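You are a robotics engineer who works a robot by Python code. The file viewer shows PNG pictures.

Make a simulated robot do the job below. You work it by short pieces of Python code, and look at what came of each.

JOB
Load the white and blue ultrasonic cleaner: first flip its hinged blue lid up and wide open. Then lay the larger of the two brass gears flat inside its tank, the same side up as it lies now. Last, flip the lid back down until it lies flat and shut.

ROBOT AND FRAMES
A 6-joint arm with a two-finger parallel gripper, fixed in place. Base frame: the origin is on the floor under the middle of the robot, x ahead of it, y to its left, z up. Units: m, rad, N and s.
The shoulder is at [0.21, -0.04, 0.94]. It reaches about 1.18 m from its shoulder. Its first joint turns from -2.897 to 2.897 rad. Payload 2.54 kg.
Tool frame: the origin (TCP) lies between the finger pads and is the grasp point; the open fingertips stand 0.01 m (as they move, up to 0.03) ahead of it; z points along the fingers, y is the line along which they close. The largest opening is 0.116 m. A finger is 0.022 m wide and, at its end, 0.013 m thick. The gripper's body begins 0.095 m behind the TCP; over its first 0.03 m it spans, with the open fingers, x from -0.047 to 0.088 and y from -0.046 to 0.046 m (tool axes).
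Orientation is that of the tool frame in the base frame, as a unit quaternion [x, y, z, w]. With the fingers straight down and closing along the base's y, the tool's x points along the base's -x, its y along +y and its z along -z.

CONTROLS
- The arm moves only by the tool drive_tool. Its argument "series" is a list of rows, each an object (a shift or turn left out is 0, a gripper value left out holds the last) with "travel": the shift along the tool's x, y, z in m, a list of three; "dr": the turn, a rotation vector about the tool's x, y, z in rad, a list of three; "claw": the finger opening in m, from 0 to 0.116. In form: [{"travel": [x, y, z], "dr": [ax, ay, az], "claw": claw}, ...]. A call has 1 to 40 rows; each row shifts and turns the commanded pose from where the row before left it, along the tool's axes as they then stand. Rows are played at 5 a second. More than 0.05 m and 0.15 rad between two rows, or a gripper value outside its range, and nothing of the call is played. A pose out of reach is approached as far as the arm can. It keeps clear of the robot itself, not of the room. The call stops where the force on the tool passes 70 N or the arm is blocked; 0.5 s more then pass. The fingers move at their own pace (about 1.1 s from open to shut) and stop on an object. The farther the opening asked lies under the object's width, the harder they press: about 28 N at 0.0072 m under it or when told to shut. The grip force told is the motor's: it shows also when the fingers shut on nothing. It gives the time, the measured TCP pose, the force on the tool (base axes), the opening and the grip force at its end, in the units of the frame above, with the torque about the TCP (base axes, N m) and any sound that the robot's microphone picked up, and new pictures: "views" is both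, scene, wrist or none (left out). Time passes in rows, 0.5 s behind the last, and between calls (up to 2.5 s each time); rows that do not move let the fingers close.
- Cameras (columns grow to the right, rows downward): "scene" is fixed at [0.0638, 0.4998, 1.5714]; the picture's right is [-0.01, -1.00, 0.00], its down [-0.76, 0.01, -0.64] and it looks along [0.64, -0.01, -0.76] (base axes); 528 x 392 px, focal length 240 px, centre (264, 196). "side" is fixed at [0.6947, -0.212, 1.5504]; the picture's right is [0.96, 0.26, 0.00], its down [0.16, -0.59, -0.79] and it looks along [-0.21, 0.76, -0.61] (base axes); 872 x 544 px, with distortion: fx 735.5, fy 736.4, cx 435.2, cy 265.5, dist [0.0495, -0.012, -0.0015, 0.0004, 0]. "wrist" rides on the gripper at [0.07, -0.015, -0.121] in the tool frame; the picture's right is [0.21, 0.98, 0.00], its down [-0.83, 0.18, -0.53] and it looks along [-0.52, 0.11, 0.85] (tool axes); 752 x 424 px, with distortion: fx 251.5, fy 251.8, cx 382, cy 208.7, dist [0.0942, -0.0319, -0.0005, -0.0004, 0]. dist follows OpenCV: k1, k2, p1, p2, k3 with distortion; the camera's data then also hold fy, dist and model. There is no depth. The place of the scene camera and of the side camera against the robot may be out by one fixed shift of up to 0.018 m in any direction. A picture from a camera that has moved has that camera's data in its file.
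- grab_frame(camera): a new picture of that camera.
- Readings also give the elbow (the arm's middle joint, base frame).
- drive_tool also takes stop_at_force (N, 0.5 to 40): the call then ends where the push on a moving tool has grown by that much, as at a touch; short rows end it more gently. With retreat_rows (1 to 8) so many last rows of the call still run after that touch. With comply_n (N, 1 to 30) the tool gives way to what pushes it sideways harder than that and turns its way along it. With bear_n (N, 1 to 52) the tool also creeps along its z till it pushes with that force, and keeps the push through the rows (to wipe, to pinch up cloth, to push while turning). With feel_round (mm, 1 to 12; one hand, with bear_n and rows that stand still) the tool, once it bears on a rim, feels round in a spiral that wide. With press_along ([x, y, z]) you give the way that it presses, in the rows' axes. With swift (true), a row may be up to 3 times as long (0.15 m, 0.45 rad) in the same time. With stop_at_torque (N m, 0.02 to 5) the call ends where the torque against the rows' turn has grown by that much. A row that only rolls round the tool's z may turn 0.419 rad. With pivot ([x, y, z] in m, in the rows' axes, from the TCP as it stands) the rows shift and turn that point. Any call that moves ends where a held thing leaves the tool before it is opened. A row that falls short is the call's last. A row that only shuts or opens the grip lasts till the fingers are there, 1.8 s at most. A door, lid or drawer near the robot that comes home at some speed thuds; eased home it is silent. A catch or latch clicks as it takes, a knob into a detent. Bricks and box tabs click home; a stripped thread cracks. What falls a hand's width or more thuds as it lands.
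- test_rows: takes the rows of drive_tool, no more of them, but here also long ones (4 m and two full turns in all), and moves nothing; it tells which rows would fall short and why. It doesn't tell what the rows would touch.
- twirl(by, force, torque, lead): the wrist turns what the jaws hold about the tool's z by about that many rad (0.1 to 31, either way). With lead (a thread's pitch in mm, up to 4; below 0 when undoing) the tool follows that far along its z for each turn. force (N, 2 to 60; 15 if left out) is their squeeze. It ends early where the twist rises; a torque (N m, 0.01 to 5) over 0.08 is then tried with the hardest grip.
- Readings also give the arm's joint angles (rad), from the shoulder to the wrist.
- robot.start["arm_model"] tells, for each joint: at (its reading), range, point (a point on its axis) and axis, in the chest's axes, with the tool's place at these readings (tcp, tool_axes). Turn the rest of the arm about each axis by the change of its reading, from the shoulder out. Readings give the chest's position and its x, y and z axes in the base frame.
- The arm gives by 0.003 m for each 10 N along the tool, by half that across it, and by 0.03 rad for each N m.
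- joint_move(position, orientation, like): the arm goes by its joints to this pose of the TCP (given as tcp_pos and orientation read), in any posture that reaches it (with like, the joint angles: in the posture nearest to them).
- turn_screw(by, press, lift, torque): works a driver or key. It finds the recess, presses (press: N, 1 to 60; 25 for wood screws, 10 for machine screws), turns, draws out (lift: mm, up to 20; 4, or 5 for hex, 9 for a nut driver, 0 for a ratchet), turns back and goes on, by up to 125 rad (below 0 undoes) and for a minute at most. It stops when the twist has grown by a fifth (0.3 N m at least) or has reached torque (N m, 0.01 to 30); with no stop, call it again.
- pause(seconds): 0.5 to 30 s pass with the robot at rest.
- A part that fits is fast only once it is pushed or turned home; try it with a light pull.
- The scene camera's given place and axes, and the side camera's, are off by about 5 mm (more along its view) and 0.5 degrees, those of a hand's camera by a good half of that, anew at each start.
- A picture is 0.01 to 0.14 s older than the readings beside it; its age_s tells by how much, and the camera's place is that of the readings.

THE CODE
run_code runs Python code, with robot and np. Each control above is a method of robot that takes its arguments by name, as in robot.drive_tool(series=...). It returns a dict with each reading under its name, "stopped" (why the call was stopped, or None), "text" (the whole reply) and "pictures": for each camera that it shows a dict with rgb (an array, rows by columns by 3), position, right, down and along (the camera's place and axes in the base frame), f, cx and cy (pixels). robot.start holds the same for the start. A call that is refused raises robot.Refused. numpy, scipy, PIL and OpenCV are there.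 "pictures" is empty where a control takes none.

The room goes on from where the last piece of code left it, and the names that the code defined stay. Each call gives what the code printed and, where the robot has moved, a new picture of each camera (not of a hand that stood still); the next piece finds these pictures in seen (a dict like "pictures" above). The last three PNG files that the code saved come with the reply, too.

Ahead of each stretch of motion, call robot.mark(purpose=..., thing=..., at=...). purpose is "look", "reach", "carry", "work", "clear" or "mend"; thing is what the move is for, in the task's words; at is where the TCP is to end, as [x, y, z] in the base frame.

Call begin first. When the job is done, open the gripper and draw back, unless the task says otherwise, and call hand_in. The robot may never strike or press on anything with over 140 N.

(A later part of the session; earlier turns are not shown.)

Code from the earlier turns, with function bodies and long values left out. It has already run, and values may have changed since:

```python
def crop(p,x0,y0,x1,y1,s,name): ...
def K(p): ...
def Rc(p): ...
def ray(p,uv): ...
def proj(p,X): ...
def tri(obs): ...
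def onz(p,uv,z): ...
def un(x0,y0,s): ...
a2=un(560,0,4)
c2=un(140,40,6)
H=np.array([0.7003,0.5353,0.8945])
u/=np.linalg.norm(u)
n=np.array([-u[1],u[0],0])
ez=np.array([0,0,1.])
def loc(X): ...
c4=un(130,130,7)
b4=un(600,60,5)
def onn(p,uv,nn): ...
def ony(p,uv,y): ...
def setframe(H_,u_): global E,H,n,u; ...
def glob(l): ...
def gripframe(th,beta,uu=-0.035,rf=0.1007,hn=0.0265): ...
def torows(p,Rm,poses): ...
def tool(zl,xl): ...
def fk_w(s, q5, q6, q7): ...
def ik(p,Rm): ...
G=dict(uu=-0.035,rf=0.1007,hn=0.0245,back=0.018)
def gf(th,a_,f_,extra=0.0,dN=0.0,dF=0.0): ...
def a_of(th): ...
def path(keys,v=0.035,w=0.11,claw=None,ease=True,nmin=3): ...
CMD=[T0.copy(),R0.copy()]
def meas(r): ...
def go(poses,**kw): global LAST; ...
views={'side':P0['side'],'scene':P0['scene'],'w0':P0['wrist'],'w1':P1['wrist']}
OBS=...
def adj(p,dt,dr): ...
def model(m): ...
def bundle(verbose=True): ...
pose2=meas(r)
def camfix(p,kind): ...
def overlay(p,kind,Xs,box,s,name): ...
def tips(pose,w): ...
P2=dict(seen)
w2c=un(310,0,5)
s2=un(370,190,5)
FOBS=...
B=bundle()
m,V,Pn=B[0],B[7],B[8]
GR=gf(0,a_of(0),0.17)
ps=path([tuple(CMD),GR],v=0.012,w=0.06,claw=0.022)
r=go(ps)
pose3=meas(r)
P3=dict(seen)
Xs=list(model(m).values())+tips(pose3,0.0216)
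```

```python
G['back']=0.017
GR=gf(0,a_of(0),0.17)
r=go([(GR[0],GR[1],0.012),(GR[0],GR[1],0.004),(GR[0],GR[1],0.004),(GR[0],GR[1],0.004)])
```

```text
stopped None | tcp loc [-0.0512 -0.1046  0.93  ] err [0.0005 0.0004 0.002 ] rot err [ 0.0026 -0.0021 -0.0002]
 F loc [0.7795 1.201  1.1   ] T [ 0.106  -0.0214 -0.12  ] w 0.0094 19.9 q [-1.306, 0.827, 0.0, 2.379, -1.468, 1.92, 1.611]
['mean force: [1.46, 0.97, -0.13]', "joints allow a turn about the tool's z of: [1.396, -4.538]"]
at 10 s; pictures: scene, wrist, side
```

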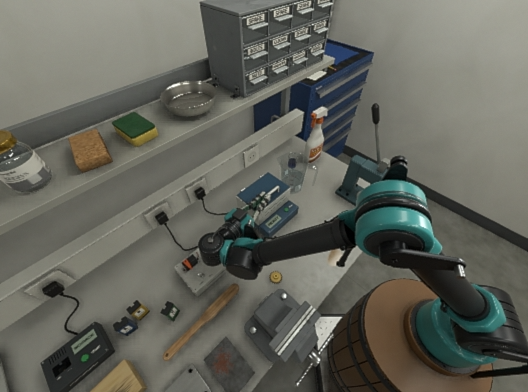

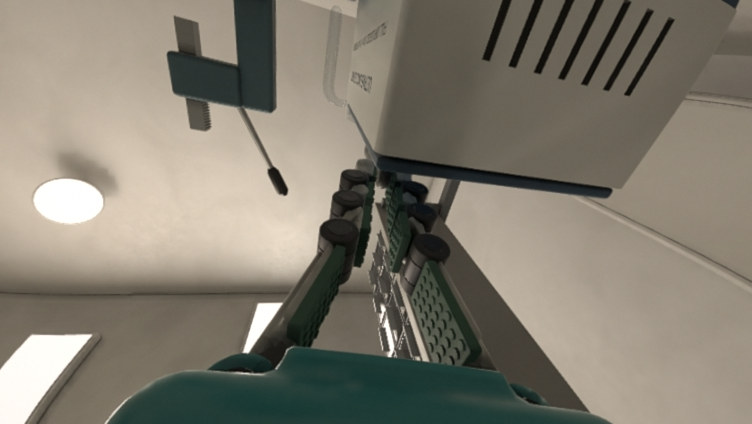

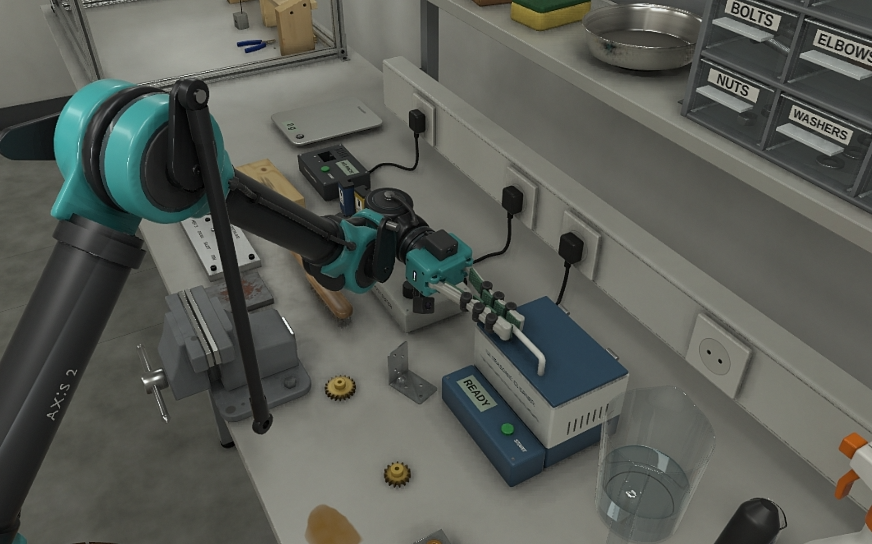

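```python
def arc(t0,t1,step,e0=True,e1=True):
    k=int(np.ceil(abs(t1-t0)/step))+(1 if e0 else 0)+(1 if e1 else 0)
    wt=np.ones(k)
    if e0: wt=np.minimum(wt,np.arange(1,k+1)/3)
    if e1: wt=np.minimum(wt,np.arange(k,0,-1)/3)
    return [gf(t,a_of(t),0.17) for t in t0+(t1-t0)*np.cumsum(wt)/wt.sum()]
def lidforce(r,th):
    t=np.radians(th);N=n*np.sin(t)+ez*np.cos(t);F=-n*np.cos(t)+ez*np.sin(t);f=np.array(r['contact_force']);print('force u,F,N',f@u,f@F,f@N)
robot.mark(purpose='work',thing="flip the cleaner's blue lid up and open",at=gf(100,a_of(100),0.17)[0].tolist())
r=go(arc(0,40,4));lidforce(r,40)
```

```text
stopped None | tcp loc [-0.0531 -0.0636  0.9877] err [-0.0012 -0.0007 -0.0004] rot err [ 0.002  -0.0058 -0.0059]
 F loc [-1.5525  2.2649 -2.1   ] T [ 0.1343 -0.0073 -0.13  ] w 0.0094 19.0 q [-1.269, 0.82, 0.0, 2.162, -1.426, 1.951, 0.934]
["joints allow a turn about the tool's z of: [1.92, -3.84]"]
force u,F,N -1.5525290914006777 -3.084847984490176 -0.15286050157410294
at 13 s; pictures: scene, wrist, side
```

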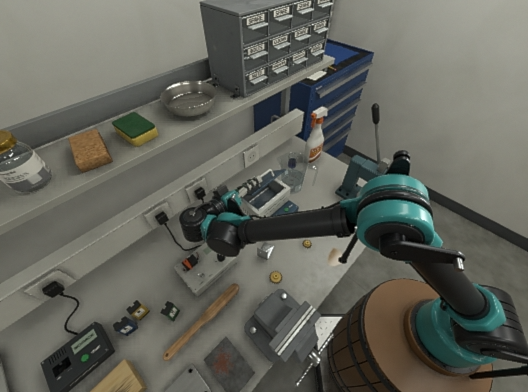

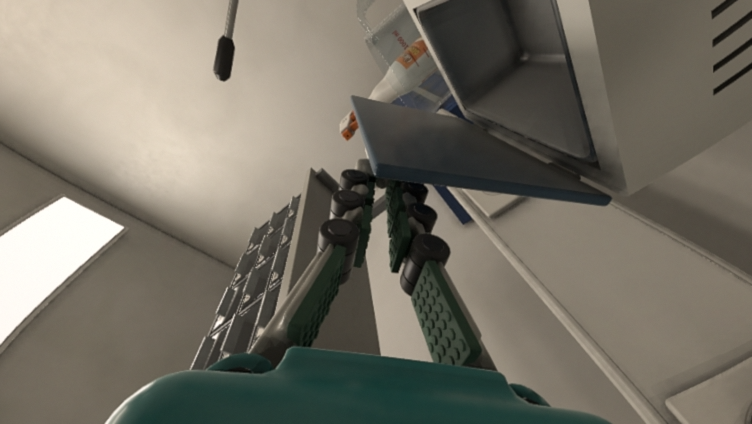

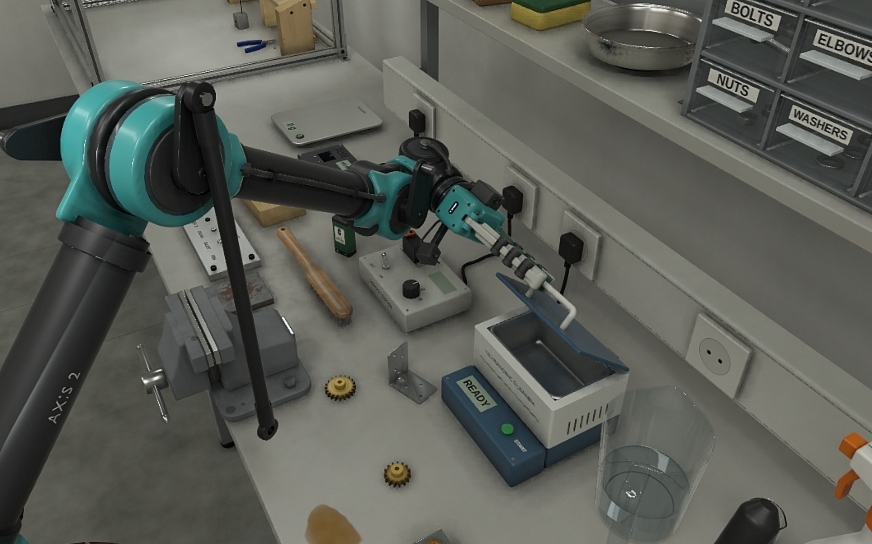

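```python
P4=dict(seen);pose4=meas(LAST)
def dF_of(t): return np.interp(t,[0,40,60,120],[0,0,-0.0006,-0.0008])
def arc(t0,t1,step,e0=True,e1=True):
    k=int(np.ceil(abs(t1-t0)/step))+(1 if e0 else 0)+(1 if e1 else 0)
    wt=np.ones(k)
    if e0: wt=np.minimum(wt,np.arange(1,k+1)/3)
    if e1: wt=np.minimum(wt,np.arange(k,0,-1)/3)
    return [gf(t,a_of(t),0.17,dF=dF_of(t)) for t in t0+(t1-t0)*np.cumsum(wt)/wt.sum()]
r=go(arc(40,86,4));lidforce(r,86)
```

```text
stopped None | tcp loc [-0.0527  0.0184  1.0074] err [-0.0008 -0.0003  0.0018] rot err [ 0.001  -0.0013 -0.0004]
 F loc [-0.5653  0.2836 -7.2   ] T [ 0.1555 -0.0285 -0.09  ] w 0.0094 19.6 q [-1.216, 0.976, 0.0, 1.934, -1.393, 1.95, 0.147]
["joints allow a turn about the tool's z of: [2.793, -3.142]"]
force u,F,N -0.565296847174814 -7.202245390905757 -0.2193189543814935
at 16 s; pictures: scene, wrist, side
```

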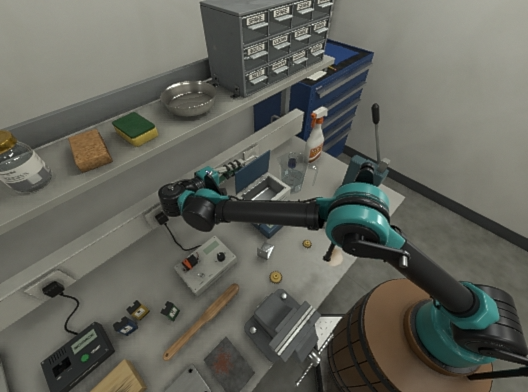

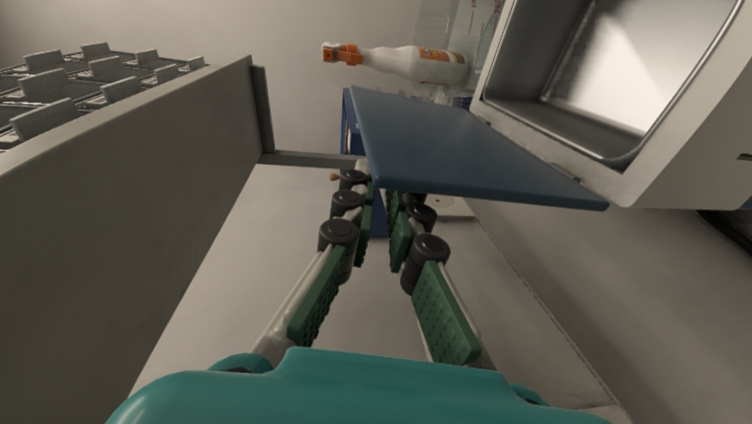

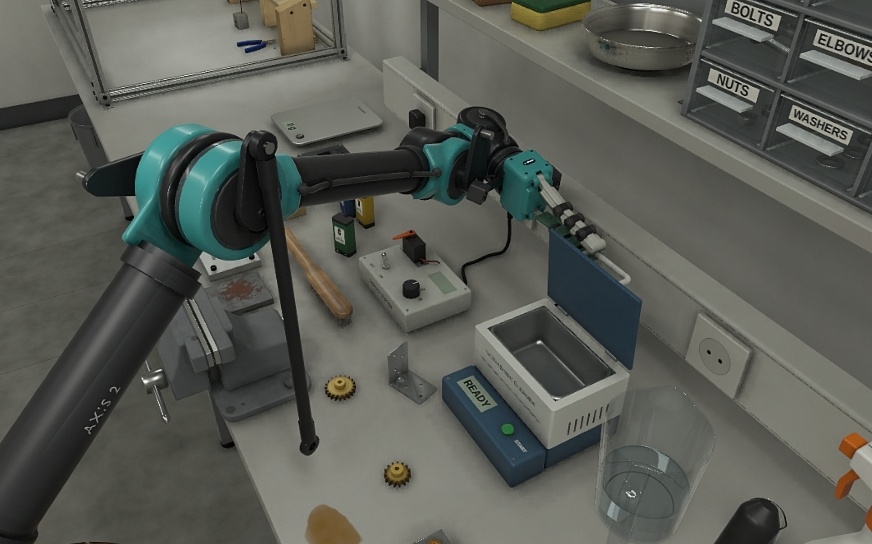

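```python
P5=dict(seen);pose5=meas(LAST)
def dF_of(t): return np.interp(t,[0,40,60,86,89,120],[0,0,-0.0006,-0.0007,-0.002,-0.0025])
r=go(arc(86,104,0.95,False,False),stop_at_force=4);
def angle_of(pose):
    P=pose[0]+G['back']*pose[1][:,2]-H
    return np.degrees(np.arctan2(P[2],-P@n)-np.arctan2(G['hn'],G['rf'])),np.hypot(P[2],P@n)
th=angle_of(meas(r));print(th,np.hypot(G['hn'],G['rf']));lidforce(r,th[0])
```

```text
stopped stopped in row 12: the force on the tool changed by as much as was asked; the commanded pose now lies on the row's line, as far along as the tool got | tcp loc [-0.0522  0.0369  1.0012] err [-0.0004 -0.0126  0.0079] rot err [ 0.1346 -0.0061 -0.0177]
 F loc [ 0.7779  0.0696 -1.5   ] T [ 0.0989 -0.085  -0.01  ] w 0.0094 20.0 q [-1.206, 1.026, 0.0, 1.894, -1.388, 1.948, -0.028]
["joints allow a turn about the tool's z of: [2.967, -2.967]", "stopped in row 12: the force on the tool changed by as much as was asked; the commanded pose now lies on the row's line, as far along as the tool got"]
(np.float64(96.23818211793471), np.float64(0.10547655032701216)) 0.10554492674991091
force u,F,N 0.7779137386341977 -1.4835505688528847 0.23222386806796447
at 19 s; pictures: scene, wrist, side
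```

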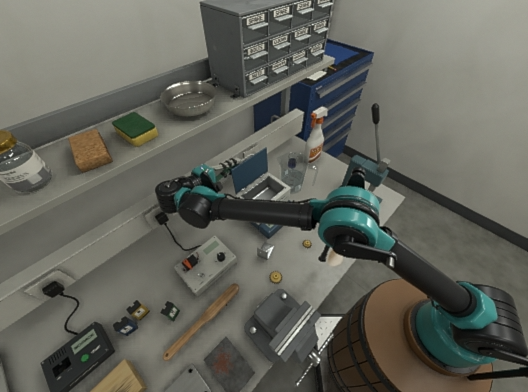

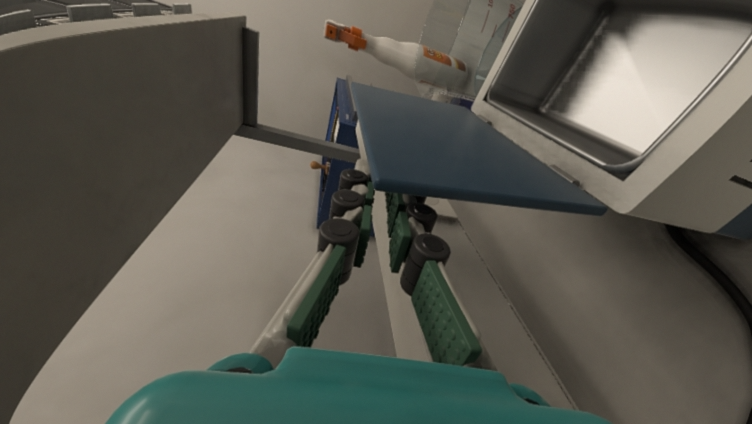

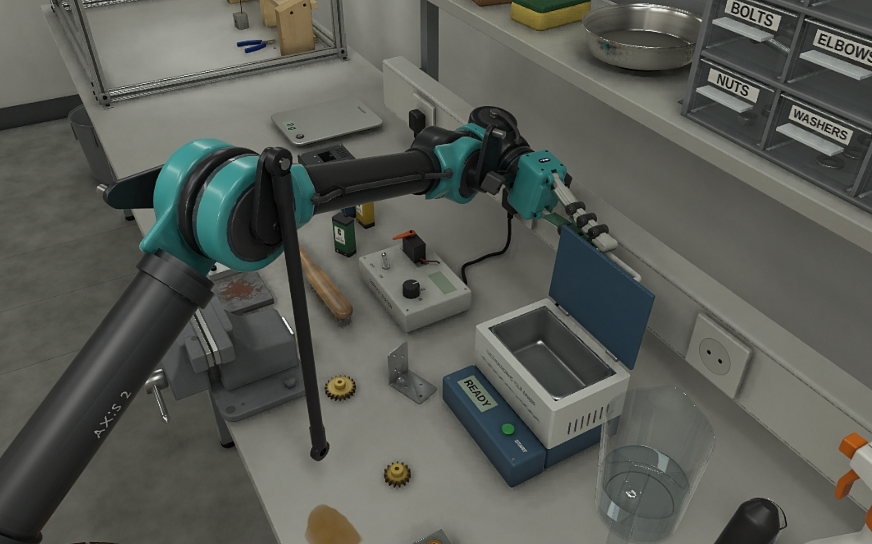

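```python
t0=96.3
CMD[0],CMD[1]=gf(t0,a_of(t0),0.17,dF=dF_of(t0))
r=go(arc(t0,106,0.95,False,False),stop_at_force=4);
th=angle_of(meas(r));print(th);lidforce(r,th[0])
```

```text
stopped stopped in row 8: the force on the tool changed by as much as was asked; the commanded pose now lies on the row's line, as far along as the tool got | tcp loc [-0.0519  0.0448  0.9983] err [-0.0001 -0.0078  0.0068] rot err [ 0.0706 -0.0026 -0.0075]
 F loc [-1.4127  1.1333 -4.7   ] T [ 0.2616 -0.0499  0.04  ] w 0.01 19.5 q [-1.201, 1.051, 0.0, 1.873, -1.381, 1.944, -0.127]
["joints allow a turn about the tool's z of: [3.142, -2.793]", "stopped in row 8: the force on the tool changed by as much as was asked; the commanded pose now lies on the row's line, as far along as the tool got"]
(np.float64(100.81311592180542), np.float64(0.10577947266753793))
force u,F,N -1.412660049842732 -4.40393240102626 1.9949363375229328
at 21 s; pictures: scene, wrist, side
```

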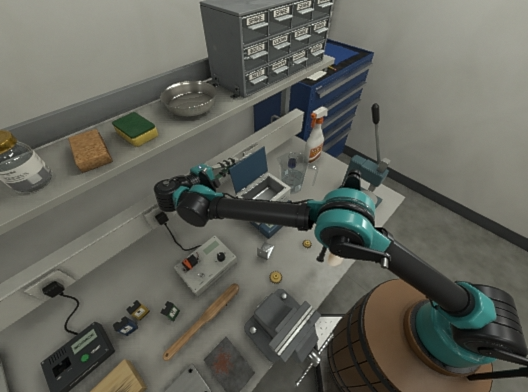

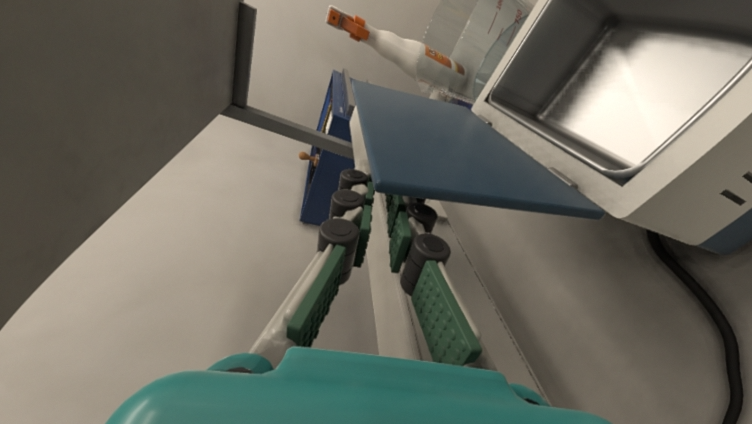

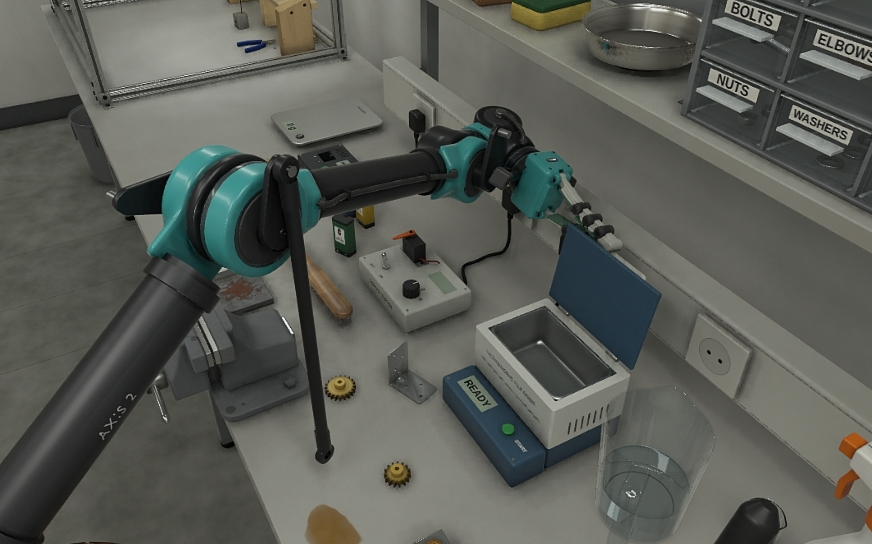

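```python
P6=dict(seen);pose6=meas(LAST)
def lidpts(th,hinge=None):
    t=np.radians(th);N=n*np.sin(t)+ez*np.cos(t);F=-n*np.cos(t)+ez*np.sin(t)
    return [H+su*m[4]*u+f*F+h*N for su in(-1,1) for f in(-m[5],-m[6]) for h in(m[7]-0.004,)]+[H+su*m[8]*u+m[9]*F+m[10]*N for su in(-1,1)]
overlay(P6['side'],'side',lidpts(100),(460,200,680,460),5,'a.png')
overlay(P6['wrist'],'wrist',lidpts(100),(330,0,752,260),3,'b.png')
crop(P6['scene'],220,135,310,235,10,'c.png')
```

```text
at 21 s; pictures: a.png, b.png, c.png
```

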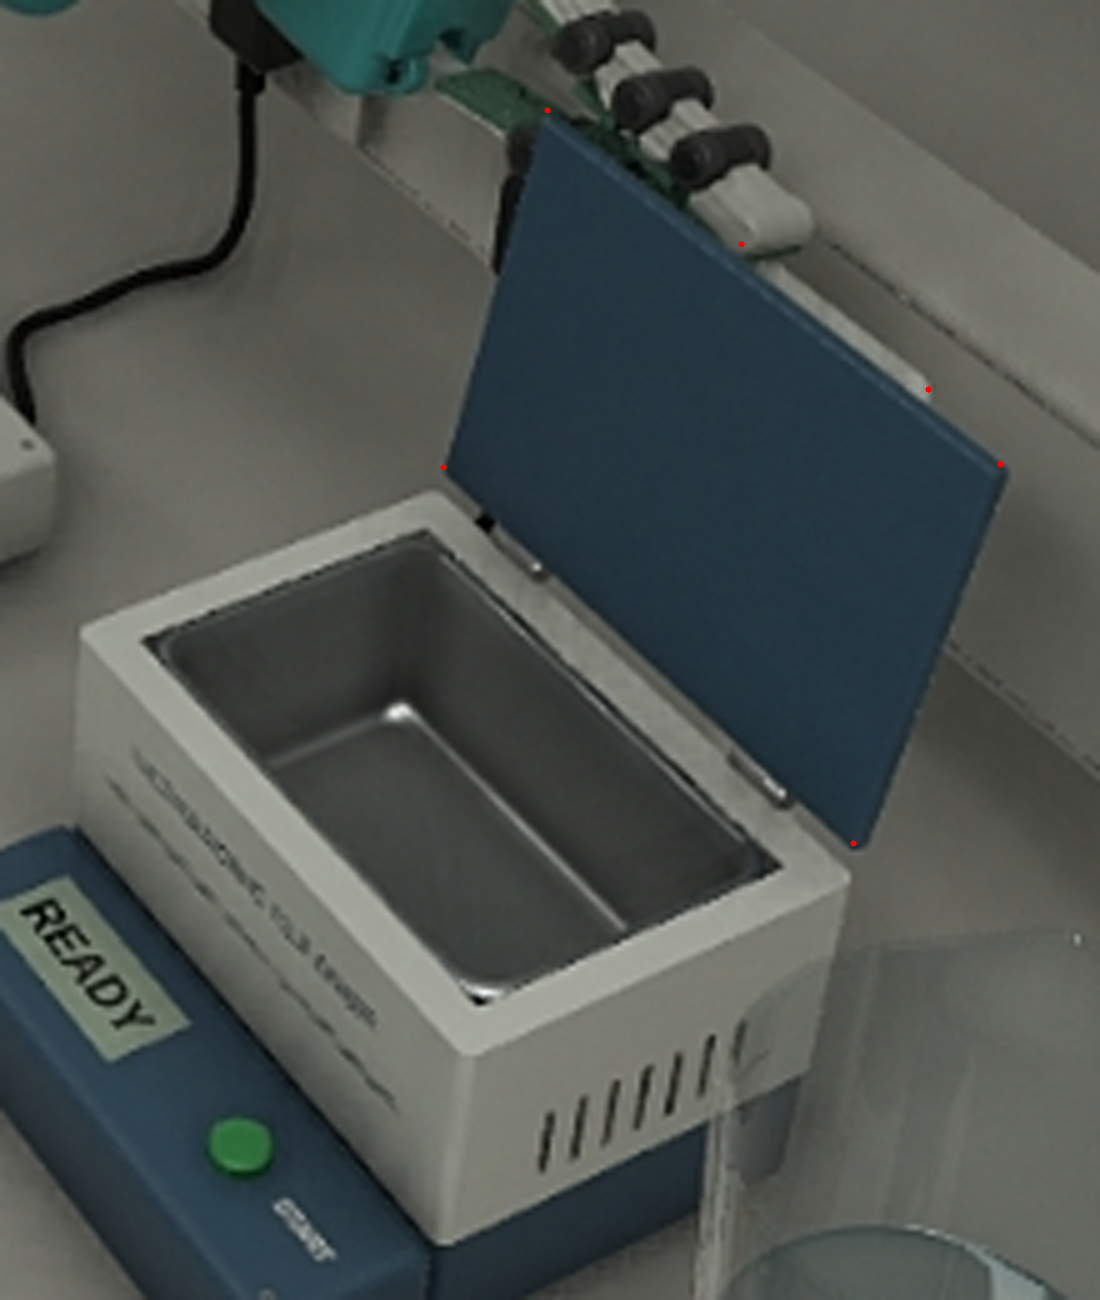

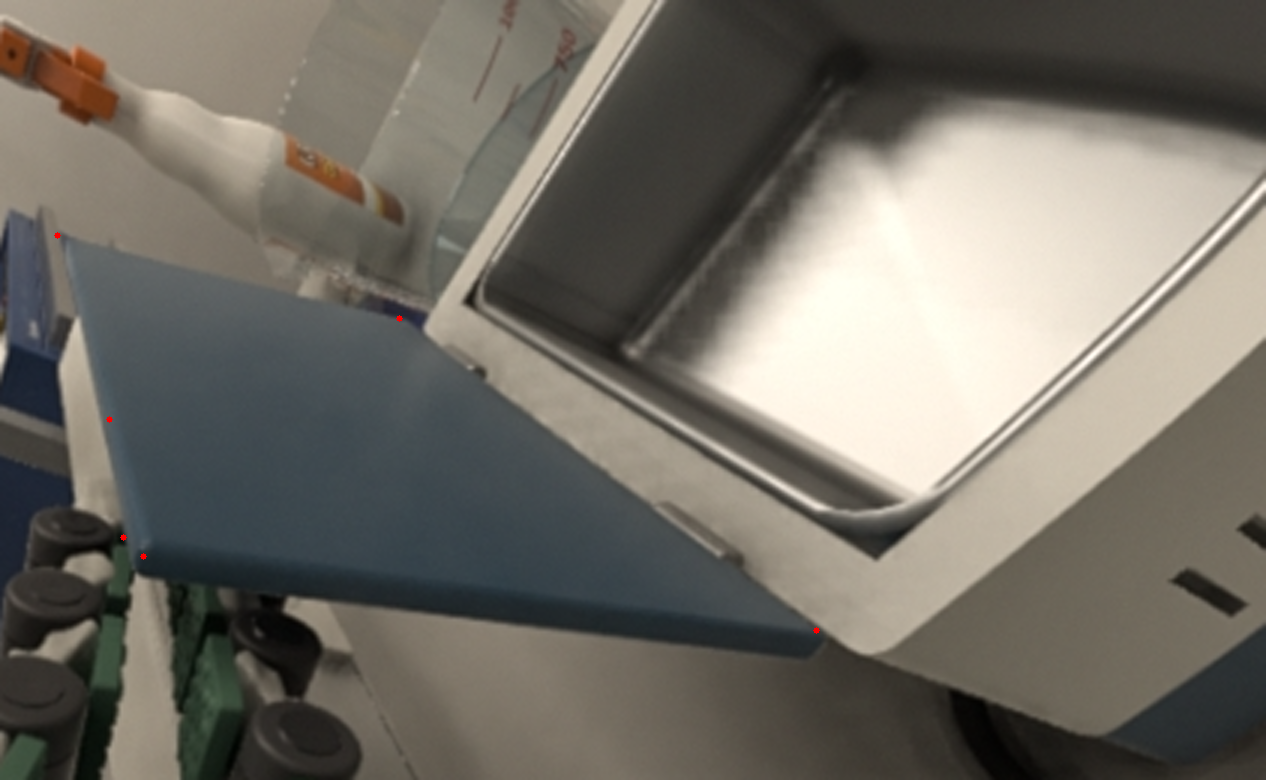

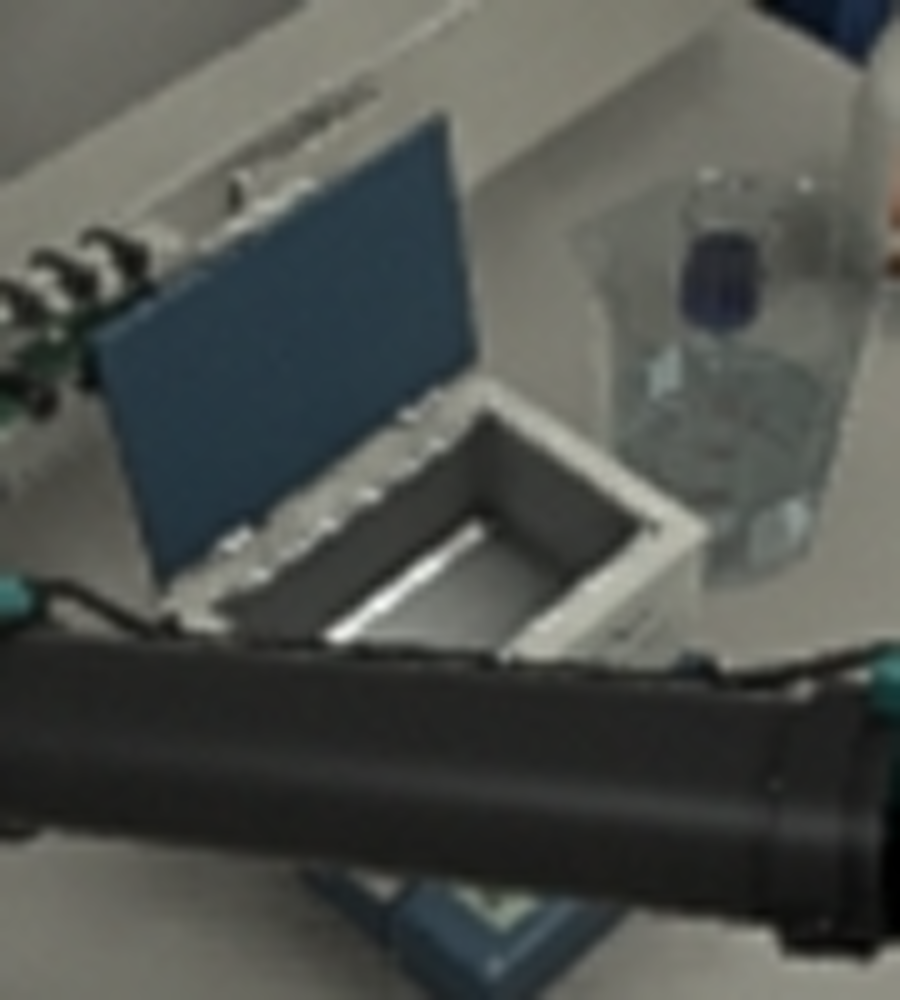

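```python
s6=un(460,200,5);w6=un(330,0,3);c6=un(220,135,10)
cs6,cw6,cc6=camfix(P6['side'],'side'),camfix(P6['wrist'],'wrist'),camfix(P6['scene'],'scene')
for nm,o in dict(rimBL=[(cs6,s6(428,530)),(cw6,w6(877,560)),(cc6,c6(208,607))],rimBR=[(cs6,s6(783,868)),(cw6,w6(463,303)),(cc6,c6(490,410))],rimFR=[(cs6,s6(481,1006)),(cc6,c6(662,527))],
   floorBR=[(cw6,w6(630,352)),(cc6,c6(484,522))],floorFR=[(cw6,w6(848,68))]).items():
    if len(o)>1: X,e=tri(o);print(nm,loc(X),np.array(e))
print('rimFL',loc(onz(cs6,s6(140,640),0.895)))
for z in(0.83,0.835,0.84,0.845,0.85):
    print(z,'BL',loc(onz(cs6,s6(400,712),z)),'FR',loc(onz(cw6,w6(848,68),z)),'BR',loc(onz(cw6,w6(630,352),z)),'back edge',loc(onz(cs6,s6(620,925),z))[1],loc(onz(cw6,w6(890,495),z))[1])
g7=un(300,330,7)
zt=0.783
for nm,uv,z in [('L',(172,405),zt+.005),('R',(394,398),zt+.005),('hubL',(240,375),zt+.012),('hubR',(320,372),zt+.012),('hole',(279,362),0.797),('front tooth bottom',(280,497),zt),('back tooth top',(283,313),zt+.007),('smL',(588,1010),zt+.005),('smR',(778,1010),zt+.005)]:
    print(nm,loc(onz(V['side'],g7(*uv),z)))
print(loc(Pn['gearbig']),loc(Pn['baseFL']))
print(tri([(V['side'],g7(279,362)),(V['scene'],c4(1021,1021)),(V['w0'],b4(212,90))]), loc(tri([(V['side'],g7(279,362)),(V['scene'],c4(1021,1021)),(V['w0'],b4(212,90))])[0]))
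print('bracket',[loc(onz(V['side'],g7(*uv),zt)) for uv in[(625,380),(835,520),(962,412),(757,275)]])
```

```text
rimBL [-0.0738 -0.0137  0.8937] [0.0003 0.0015 0.0014]
rimBR [ 0.0754 -0.0149  0.893 ] [0.0012 0.0009 0.0017]
rimFR [ 0.0754 -0.1081  0.8945] [0.0003 0.0003]
floorBR [ 0.0677 -0.022   0.8343] [0.0019 0.0019]
rimFL [-0.0738 -0.1089  0.895 ]
0.83 BL [-0.0704 -0.0185  0.83  ] FR [ 0.0723 -0.1035  0.83  ] BR [ 0.0699 -0.0228  0.83  ] back edge -0.016415262587513177 -0.02137343333737218
0.835 BL [-0.0663 -0.0221  0.835 ] FR [ 0.0668 -0.1017  0.835 ] BR [ 0.0644 -0.0229  0.835 ] back edge -0.019989275481302297 -0.0214623628571619
0.84 BL [-0.0622 -0.0256  0.84  ] FR [ 0.0613 -0.0999  0.84  ] BR [ 0.059  -0.0229  0.84  ] back edge -0.023563288375091418 -0.021551292376951615
0.845 BL [-0.058  -0.0292  0.845 ] FR [ 0.0558 -0.0981  0.845 ] BR [ 0.0535 -0.023   0.845 ] back edge -0.02713730126888046 -0.021640221896741255
0.85 BL [-0.0539 -0.0328  0.85  ] FR [ 0.0502 -0.0963  0.85  ] BR [ 0.048 -0.023  0.85 ] back edge -0.030711314162669655 -0.02172915141653097
L [-0.179  -0.3106  0.788 ]
R [-0.1586 -0.2708  0.788 ]
hubL [-0.1734 -0.2976  0.795 ]
hubR [-0.1662 -0.2832  0.795 ]
hole [-0.171  -0.2899  0.797 ]
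front tooth bottom [-0.1498 -0.3001  0.783 ]
back tooth top [-0.1897 -0.2814  0.79  ]
smL [-0.0057 -0.3029  0.788 ]
smR [ 0.0111 -0.2732  0.788 ]
[-0.173  -0.2877  0.7943] [-0.0846 -0.1719  0.7841]
(array([0.3778, 0.452 , 0.7945]), [np.float64(0.00041371211822619646), np.float64(0.00039859768652877946), np.float64(0.00042038885014769855)]) [-0.1728 -0.2889  0.7945]
bracket [array([-0.1443, -0.2257,  0.783 ]), array([-0.0898, -0.2064,  0.783 ]), array([-0.1026, -0.1699,  0.783 ]), array([-0.1575, -0.1881,  0.783 ])]
at 21 s; pictures: none, as the robot has not moved
```

```python
X,e=tri([(V['side'],a2(488,462)),(V['scene'],c2(628,343))]);print('cab corner',loc(X),e)
zs=X[2]
print([loc(onz(V['side'],uv,zs)) for uv in [a2(0,250),a2(600,568)]],[loc(onz(V['scene'],uv,zs)) for uv in [c2(0,695),c2(600,395)]])
ENV=dict(shelf=((-1,0.022,1.18),(1,.3,1.21)),cab=((0.025,0.028,1.2),(.4,.3,1.45)),trunk=((-1,.115,.84),(1,.17,.945)),plug=((-.19,.095,.86),(-.15,.12,.905)),
 tester=((-.40,-.155,.78),(-.225,-.035,.84)),servo=((-.39,-.10,.78),(-.33,-.05,.865)),bracket=((-.16,-.228,.78),(-.14,-.185,.84)),
 visebase=((-.35,-.46,.78),(-.185,-.33,.80)),anvil=((-.31,-.43,.78),(-.22,-.33,.868)),jaws=((-.34,-.5,.78),(-.19,-.42,.905)),
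 front=((-.086,-.172,.78),(.086,-.12,.83)),wallF=((-.086,-.121,.78),(.086,-.105,.895)),wallB=((-.086,-.017,.78),(.086,0,.895)),wallL=((-.086,-.121,.78),(-.071,0,.895)),wallR=((.071,-.121,.78),(.086,0,.895)),jug=((.115,-.12,.78),(.25,.01,.94)))
def handpts(p,Q,w):
    L=[]
    for sy in(1,-1):
        for x in(-.011,.011):
            for y in(0,.013):L.append((x,sy*(w/2+y),.03,0))
        for z in(0.002,-.018,-.038):
            for x in(-.015,.015):
                for y in(.005,.02):L.append((x,sy*(w/2+y),z,0))
        for x in(-.026,.026):
            for z in(-.095,-.15):L.append((x,sy*.047,z,0))
        for z in(-.10,-.145):L.append((-.047,sy*.02,z,0))
    L+=[(.075,-.015,-.135,.03),(0,0,-.17,.04),(0,0,-.2,.04)]
    L=np.array(L);Pw=p+L[:,:3]@Q.T;rad=list(L[:,3]);s=ik(p,Q);et=np.cross(ez,s['f'])
    J=s['Wc']-.174*s['f']
    ex=[(s['Wc']+.02*s['ax'],.052),(s['Wc']-.02*s['ax'],.052),(s['Wc']-.09*s['f'],.05),(J,.06),(J+.06*et,.05),(J-.06*et+.08*ez,.035)]
    return np.r_[Pw,[e_[0] for e_ in ex]],np.array(rad+[e_[1] for e_ in ex])
def clear(poses,w=0.03,lid=100):
    best={}
    t=np.radians(lid);N=n*np.sin(t)+ez*np.cos(t);F=-n*np.cos(t)+ez*np.sin(t)
    for i,q in enumerate(poses):
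        ww=q[2] if len(q)>2 and q[2] is not None else w
        Pw,rad=handpts(q[0],q[1],ww);Lc=(Pw-[H[0],H[1],0])@E
        items=[(k,Lc,lo,hi) for k,(lo,hi) in ENV.items()]+[('lid',(Pw-H)@np.array([u,F,N]).T,(-.0845,.004,-.004),(.0845,.12,.0012))]
        for k,Z,lo,hi in items:
            d=(np.linalg.norm(np.maximum(0,np.maximum(np.array(lo)-Z,Z-np.array(hi))),axis=1)-rad).min()
            if k not in best or d<best[k][0]:best[k]=(round(float(d),3),i)
    print({k:v for k,v in best.items() if v[0]<0.05},'max q6',max(ik(q[0],q[1])['q'][2] for q in poses).round(3),'rows',len(poses))
DOWN=tool([0,0,-1],[0,-1,0])
gear=np.array([-0.1728,-0.2885])
K1=gf(100,-0.19,0.19,extra=0.072,dN=0.002,dF=0.001)
K2=(glob([-0.158,-0.07,0.995]),tool([0.78,0.25,-0.57],[0.25,-0.95,0]))
K3=(glob([-0.172,-0.22,0.955]),tool([0.25,0.08,-0.96],[0.05,-1,0]))
K4=(glob([gear[0],gear[1],0.875]),DOWN)
Ka=gf(100.5,-0.085,0.175,extra=0.024,dN=0.001,dF=0.0005)
ps=path([tuple(CMD),Ka,K1,K2,K3,K4],v=0.028,w=0.11)
ps=[(q[0],q[1],0.026 if i<7 else 0.066) for i,q in enumerate(ps)]
for q in ps: print(loc(q[0]+.03*q[1][:,2]),ik(q[0],q[1])['q'],loc(ik(q[0],q[1])['Wc']))
clear(ps)
```

```text
cab corner [0.032  0.0493 1.2116] [np.float64(0.001089486277265371), np.float64(0.0010894862772651021)]
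[array([-0.1466,  0.0238,  1.2116]), array([0.0907, 0.0282, 1.2116])] [array([-0.3176,  0.0234,  1.2116]), array([-0.0101,  0.0239,  1.2116])]
[-0.0298  0.0458  0.9944] [-1.2104 -1.3766  1.9498 -0.1172] [-0.3002  0.0355  1.0437]
[-0.0445  0.0453  0.9974] [-1.2271 -1.3713  1.9542 -0.0972] [-0.3145  0.0318  1.0479]
[-0.0661  0.0435  1.0032] [-1.2541 -1.3663  1.9462 -0.0811] [-0.3352  0.0207  1.0552]
[-0.0907  0.0379  1.0089] [-1.2881 -1.3465  1.9164 -0.0651] [-0.3567 -0.0016  1.0665]
[-0.1073  0.0198  1.0043] [-1.3169 -1.2722  1.8752 -0.0182] [-0.3653 -0.0359  1.0815]
[-0.1176 -0.0035  0.9972] [-1.3372 -1.1867  1.851   0.037 ] [-0.3662 -0.0668  1.0963]
[-0.1255 -0.0279  0.9894] [-1.3524 -1.0947  1.8286  0.0958] [-0.3626 -0.0953  1.1113]
[-0.1318 -0.0513  0.9817] [-1.3617 -0.998   1.8036  0.155 ] [-0.3551 -0.1204  1.1267]
[-0.1367 -0.0714  0.9748] [-1.3636 -0.9019  1.7758  0.209 ] [-0.3442 -0.1397  1.1418]
[-0.1412 -0.0914  0.9685] [-1.3617 -0.8058  1.749   0.2587] [-0.3316 -0.1567  1.156 ]
[-0.1458 -0.112   0.9625] [-1.357  -0.7097  1.7237  0.304 ] [-0.3175 -0.1723  1.1686]
[-0.1502 -0.1332  0.9564] [-1.3493 -0.6138  1.7001  0.3447] [-0.302  -0.187   1.1794]
[-0.1545 -0.155   0.95  ] [-1.3389 -0.5178  1.6779  0.3805] [-0.2851 -0.201   1.1876]
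[-0.1585 -0.1776  0.9427] [-1.3259 -0.4217  1.657   0.4108] [-0.2669 -0.2149  1.1927]
[-0.1623 -0.2013  0.9336] [-1.3104 -0.3252  1.6369  0.4349] [-0.2473 -0.2294  1.1937]
[-0.1654 -0.2256  0.9213] [-1.2934 -0.2318  1.6176  0.4506] [-0.2269 -0.2449  1.1887]
[-0.1678 -0.2458  0.9034] [-1.2793 -0.1584  1.6021  0.4571] [-0.2101 -0.2587  1.1749]
[-0.1698 -0.2629  0.8827] [-1.2667 -0.0974  1.5895  0.4588] [-0.1959 -0.2706  1.1564]
[-0.1713 -0.276   0.8641] [-1.2556 -0.0488  1.5799  0.4583] [-0.1844 -0.2799  1.1387]
[-0.1723 -0.2844  0.8514] [-1.2476 -0.0165  1.5738  0.4572] [-0.1767 -0.2857  1.1263]
[-0.1728 -0.2885  0.845 ] [-1.2432  0.      1.5708  0.4565] [-0.1728 -0.2885  1.12  ]
{'shelf': (0.044, 3), 'bracket': (0.045, 18), 'anvil': (0.027, 20), 'lid': (0.008, 0)} max q6 1.954 rows 21
at 21 s; pictures: none, as the robot has not moved
```

```python
robot.mark(purpose='clear',thing="handle of the open lid",at=K1[0].tolist())
out=[(CMD[0].copy(),CMD[1].copy(),0.026)]+ps[:4]
r=go(out)
```

```text
stopped None | tcp loc [-0.1211  0.0333  1.0149] err [-0.0014 -0.0003 -0.0003] rot err [-0.0122  0.0032  0.0011]
 F loc [0.6371 0.4941 0.5   ] T [-0.     -0.0141 -0.01  ] w 0.0254 0.0 q [-1.288, 1.012, 0.0, 1.847, -1.342, 1.916, -0.073]
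["joints allow a turn about the tool's z of: [2.967, -2.793]"]
at 22 s; pictures: scene, wrist, side
```

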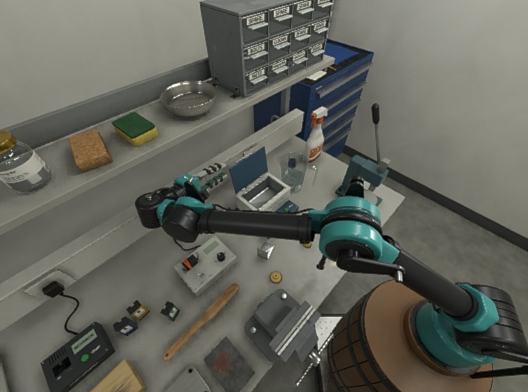

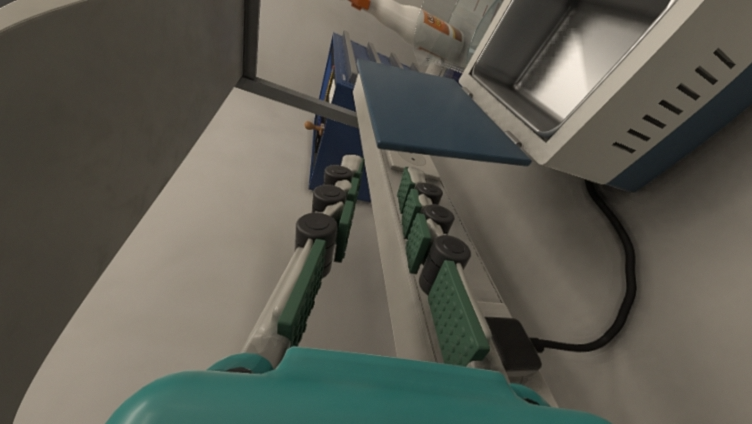

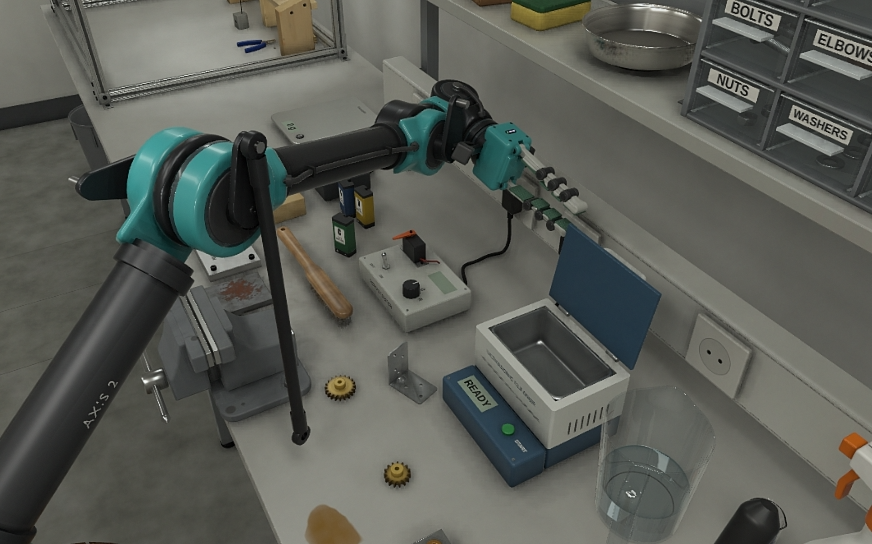

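```python
P7=dict(seen);pose7=meas(LAST)
CMD[0],CMD[1]=pose7[0].copy(),pose7[1].copy()
robot.mark(purpose='reach',thing='the larger brass gear',at=glob([gear[0],gear[1],0.812]).tolist())
r=go(ps[4:])
```

```text
stopped None | tcp loc [-0.1708 -0.2886  0.8759] err [ 0.002  -0.0001  0.0009] rot err [0.0008 0.0018 0.0017]
 F loc [-0.07    0.4951  0.1   ] T [0. 0. 0.] w 0.0654 0.0 q [-1.241, 0.253, 0.0, 2.257, -0.002, 1.569, 0.454]
["joints allow a turn about the tool's z of: [2.443, -3.316]"]
at 26 s; pictures: scene, wrist, side
```

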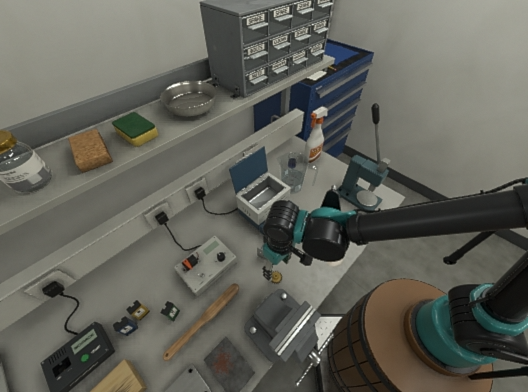

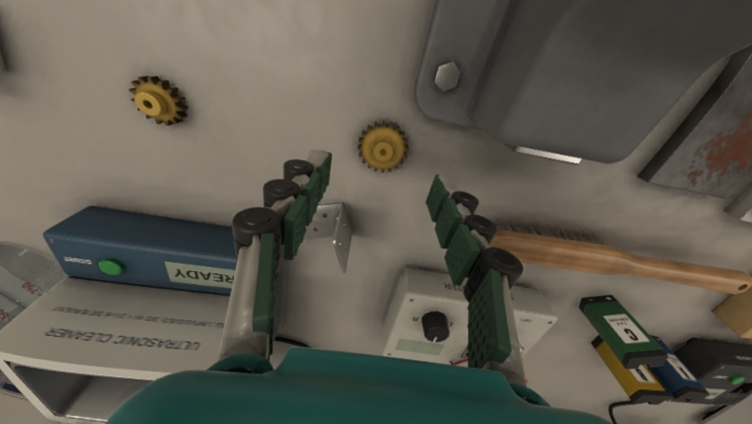

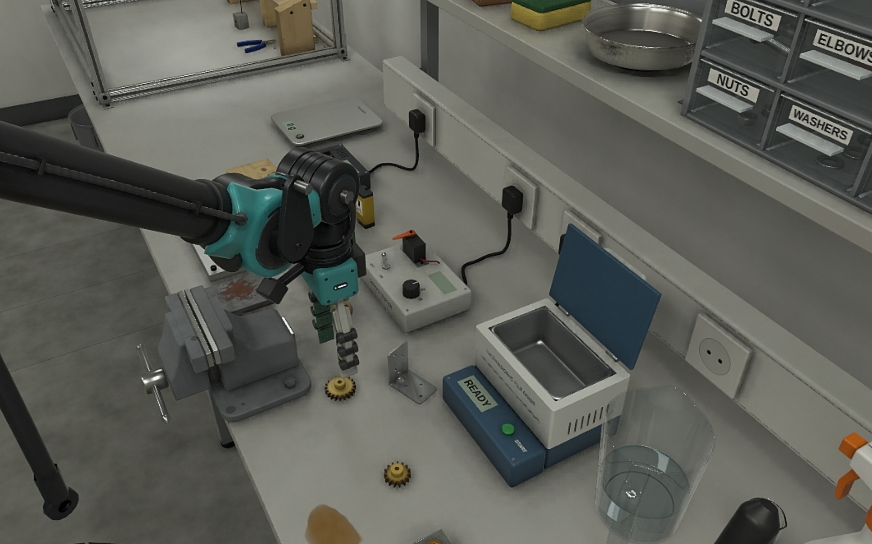

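```python
P8=dict(seen);pose8=meas(LAST)
crop(P8['wrist'],300,105,460,275,7,'a.png')
crop(P8['wrist'],30,60,230,290,5,'b.png')
crop(P8['side'],295,290,445,420,8,'c.png')
```

```text
at 26 s; pictures: a.png, b.png, c.png
```

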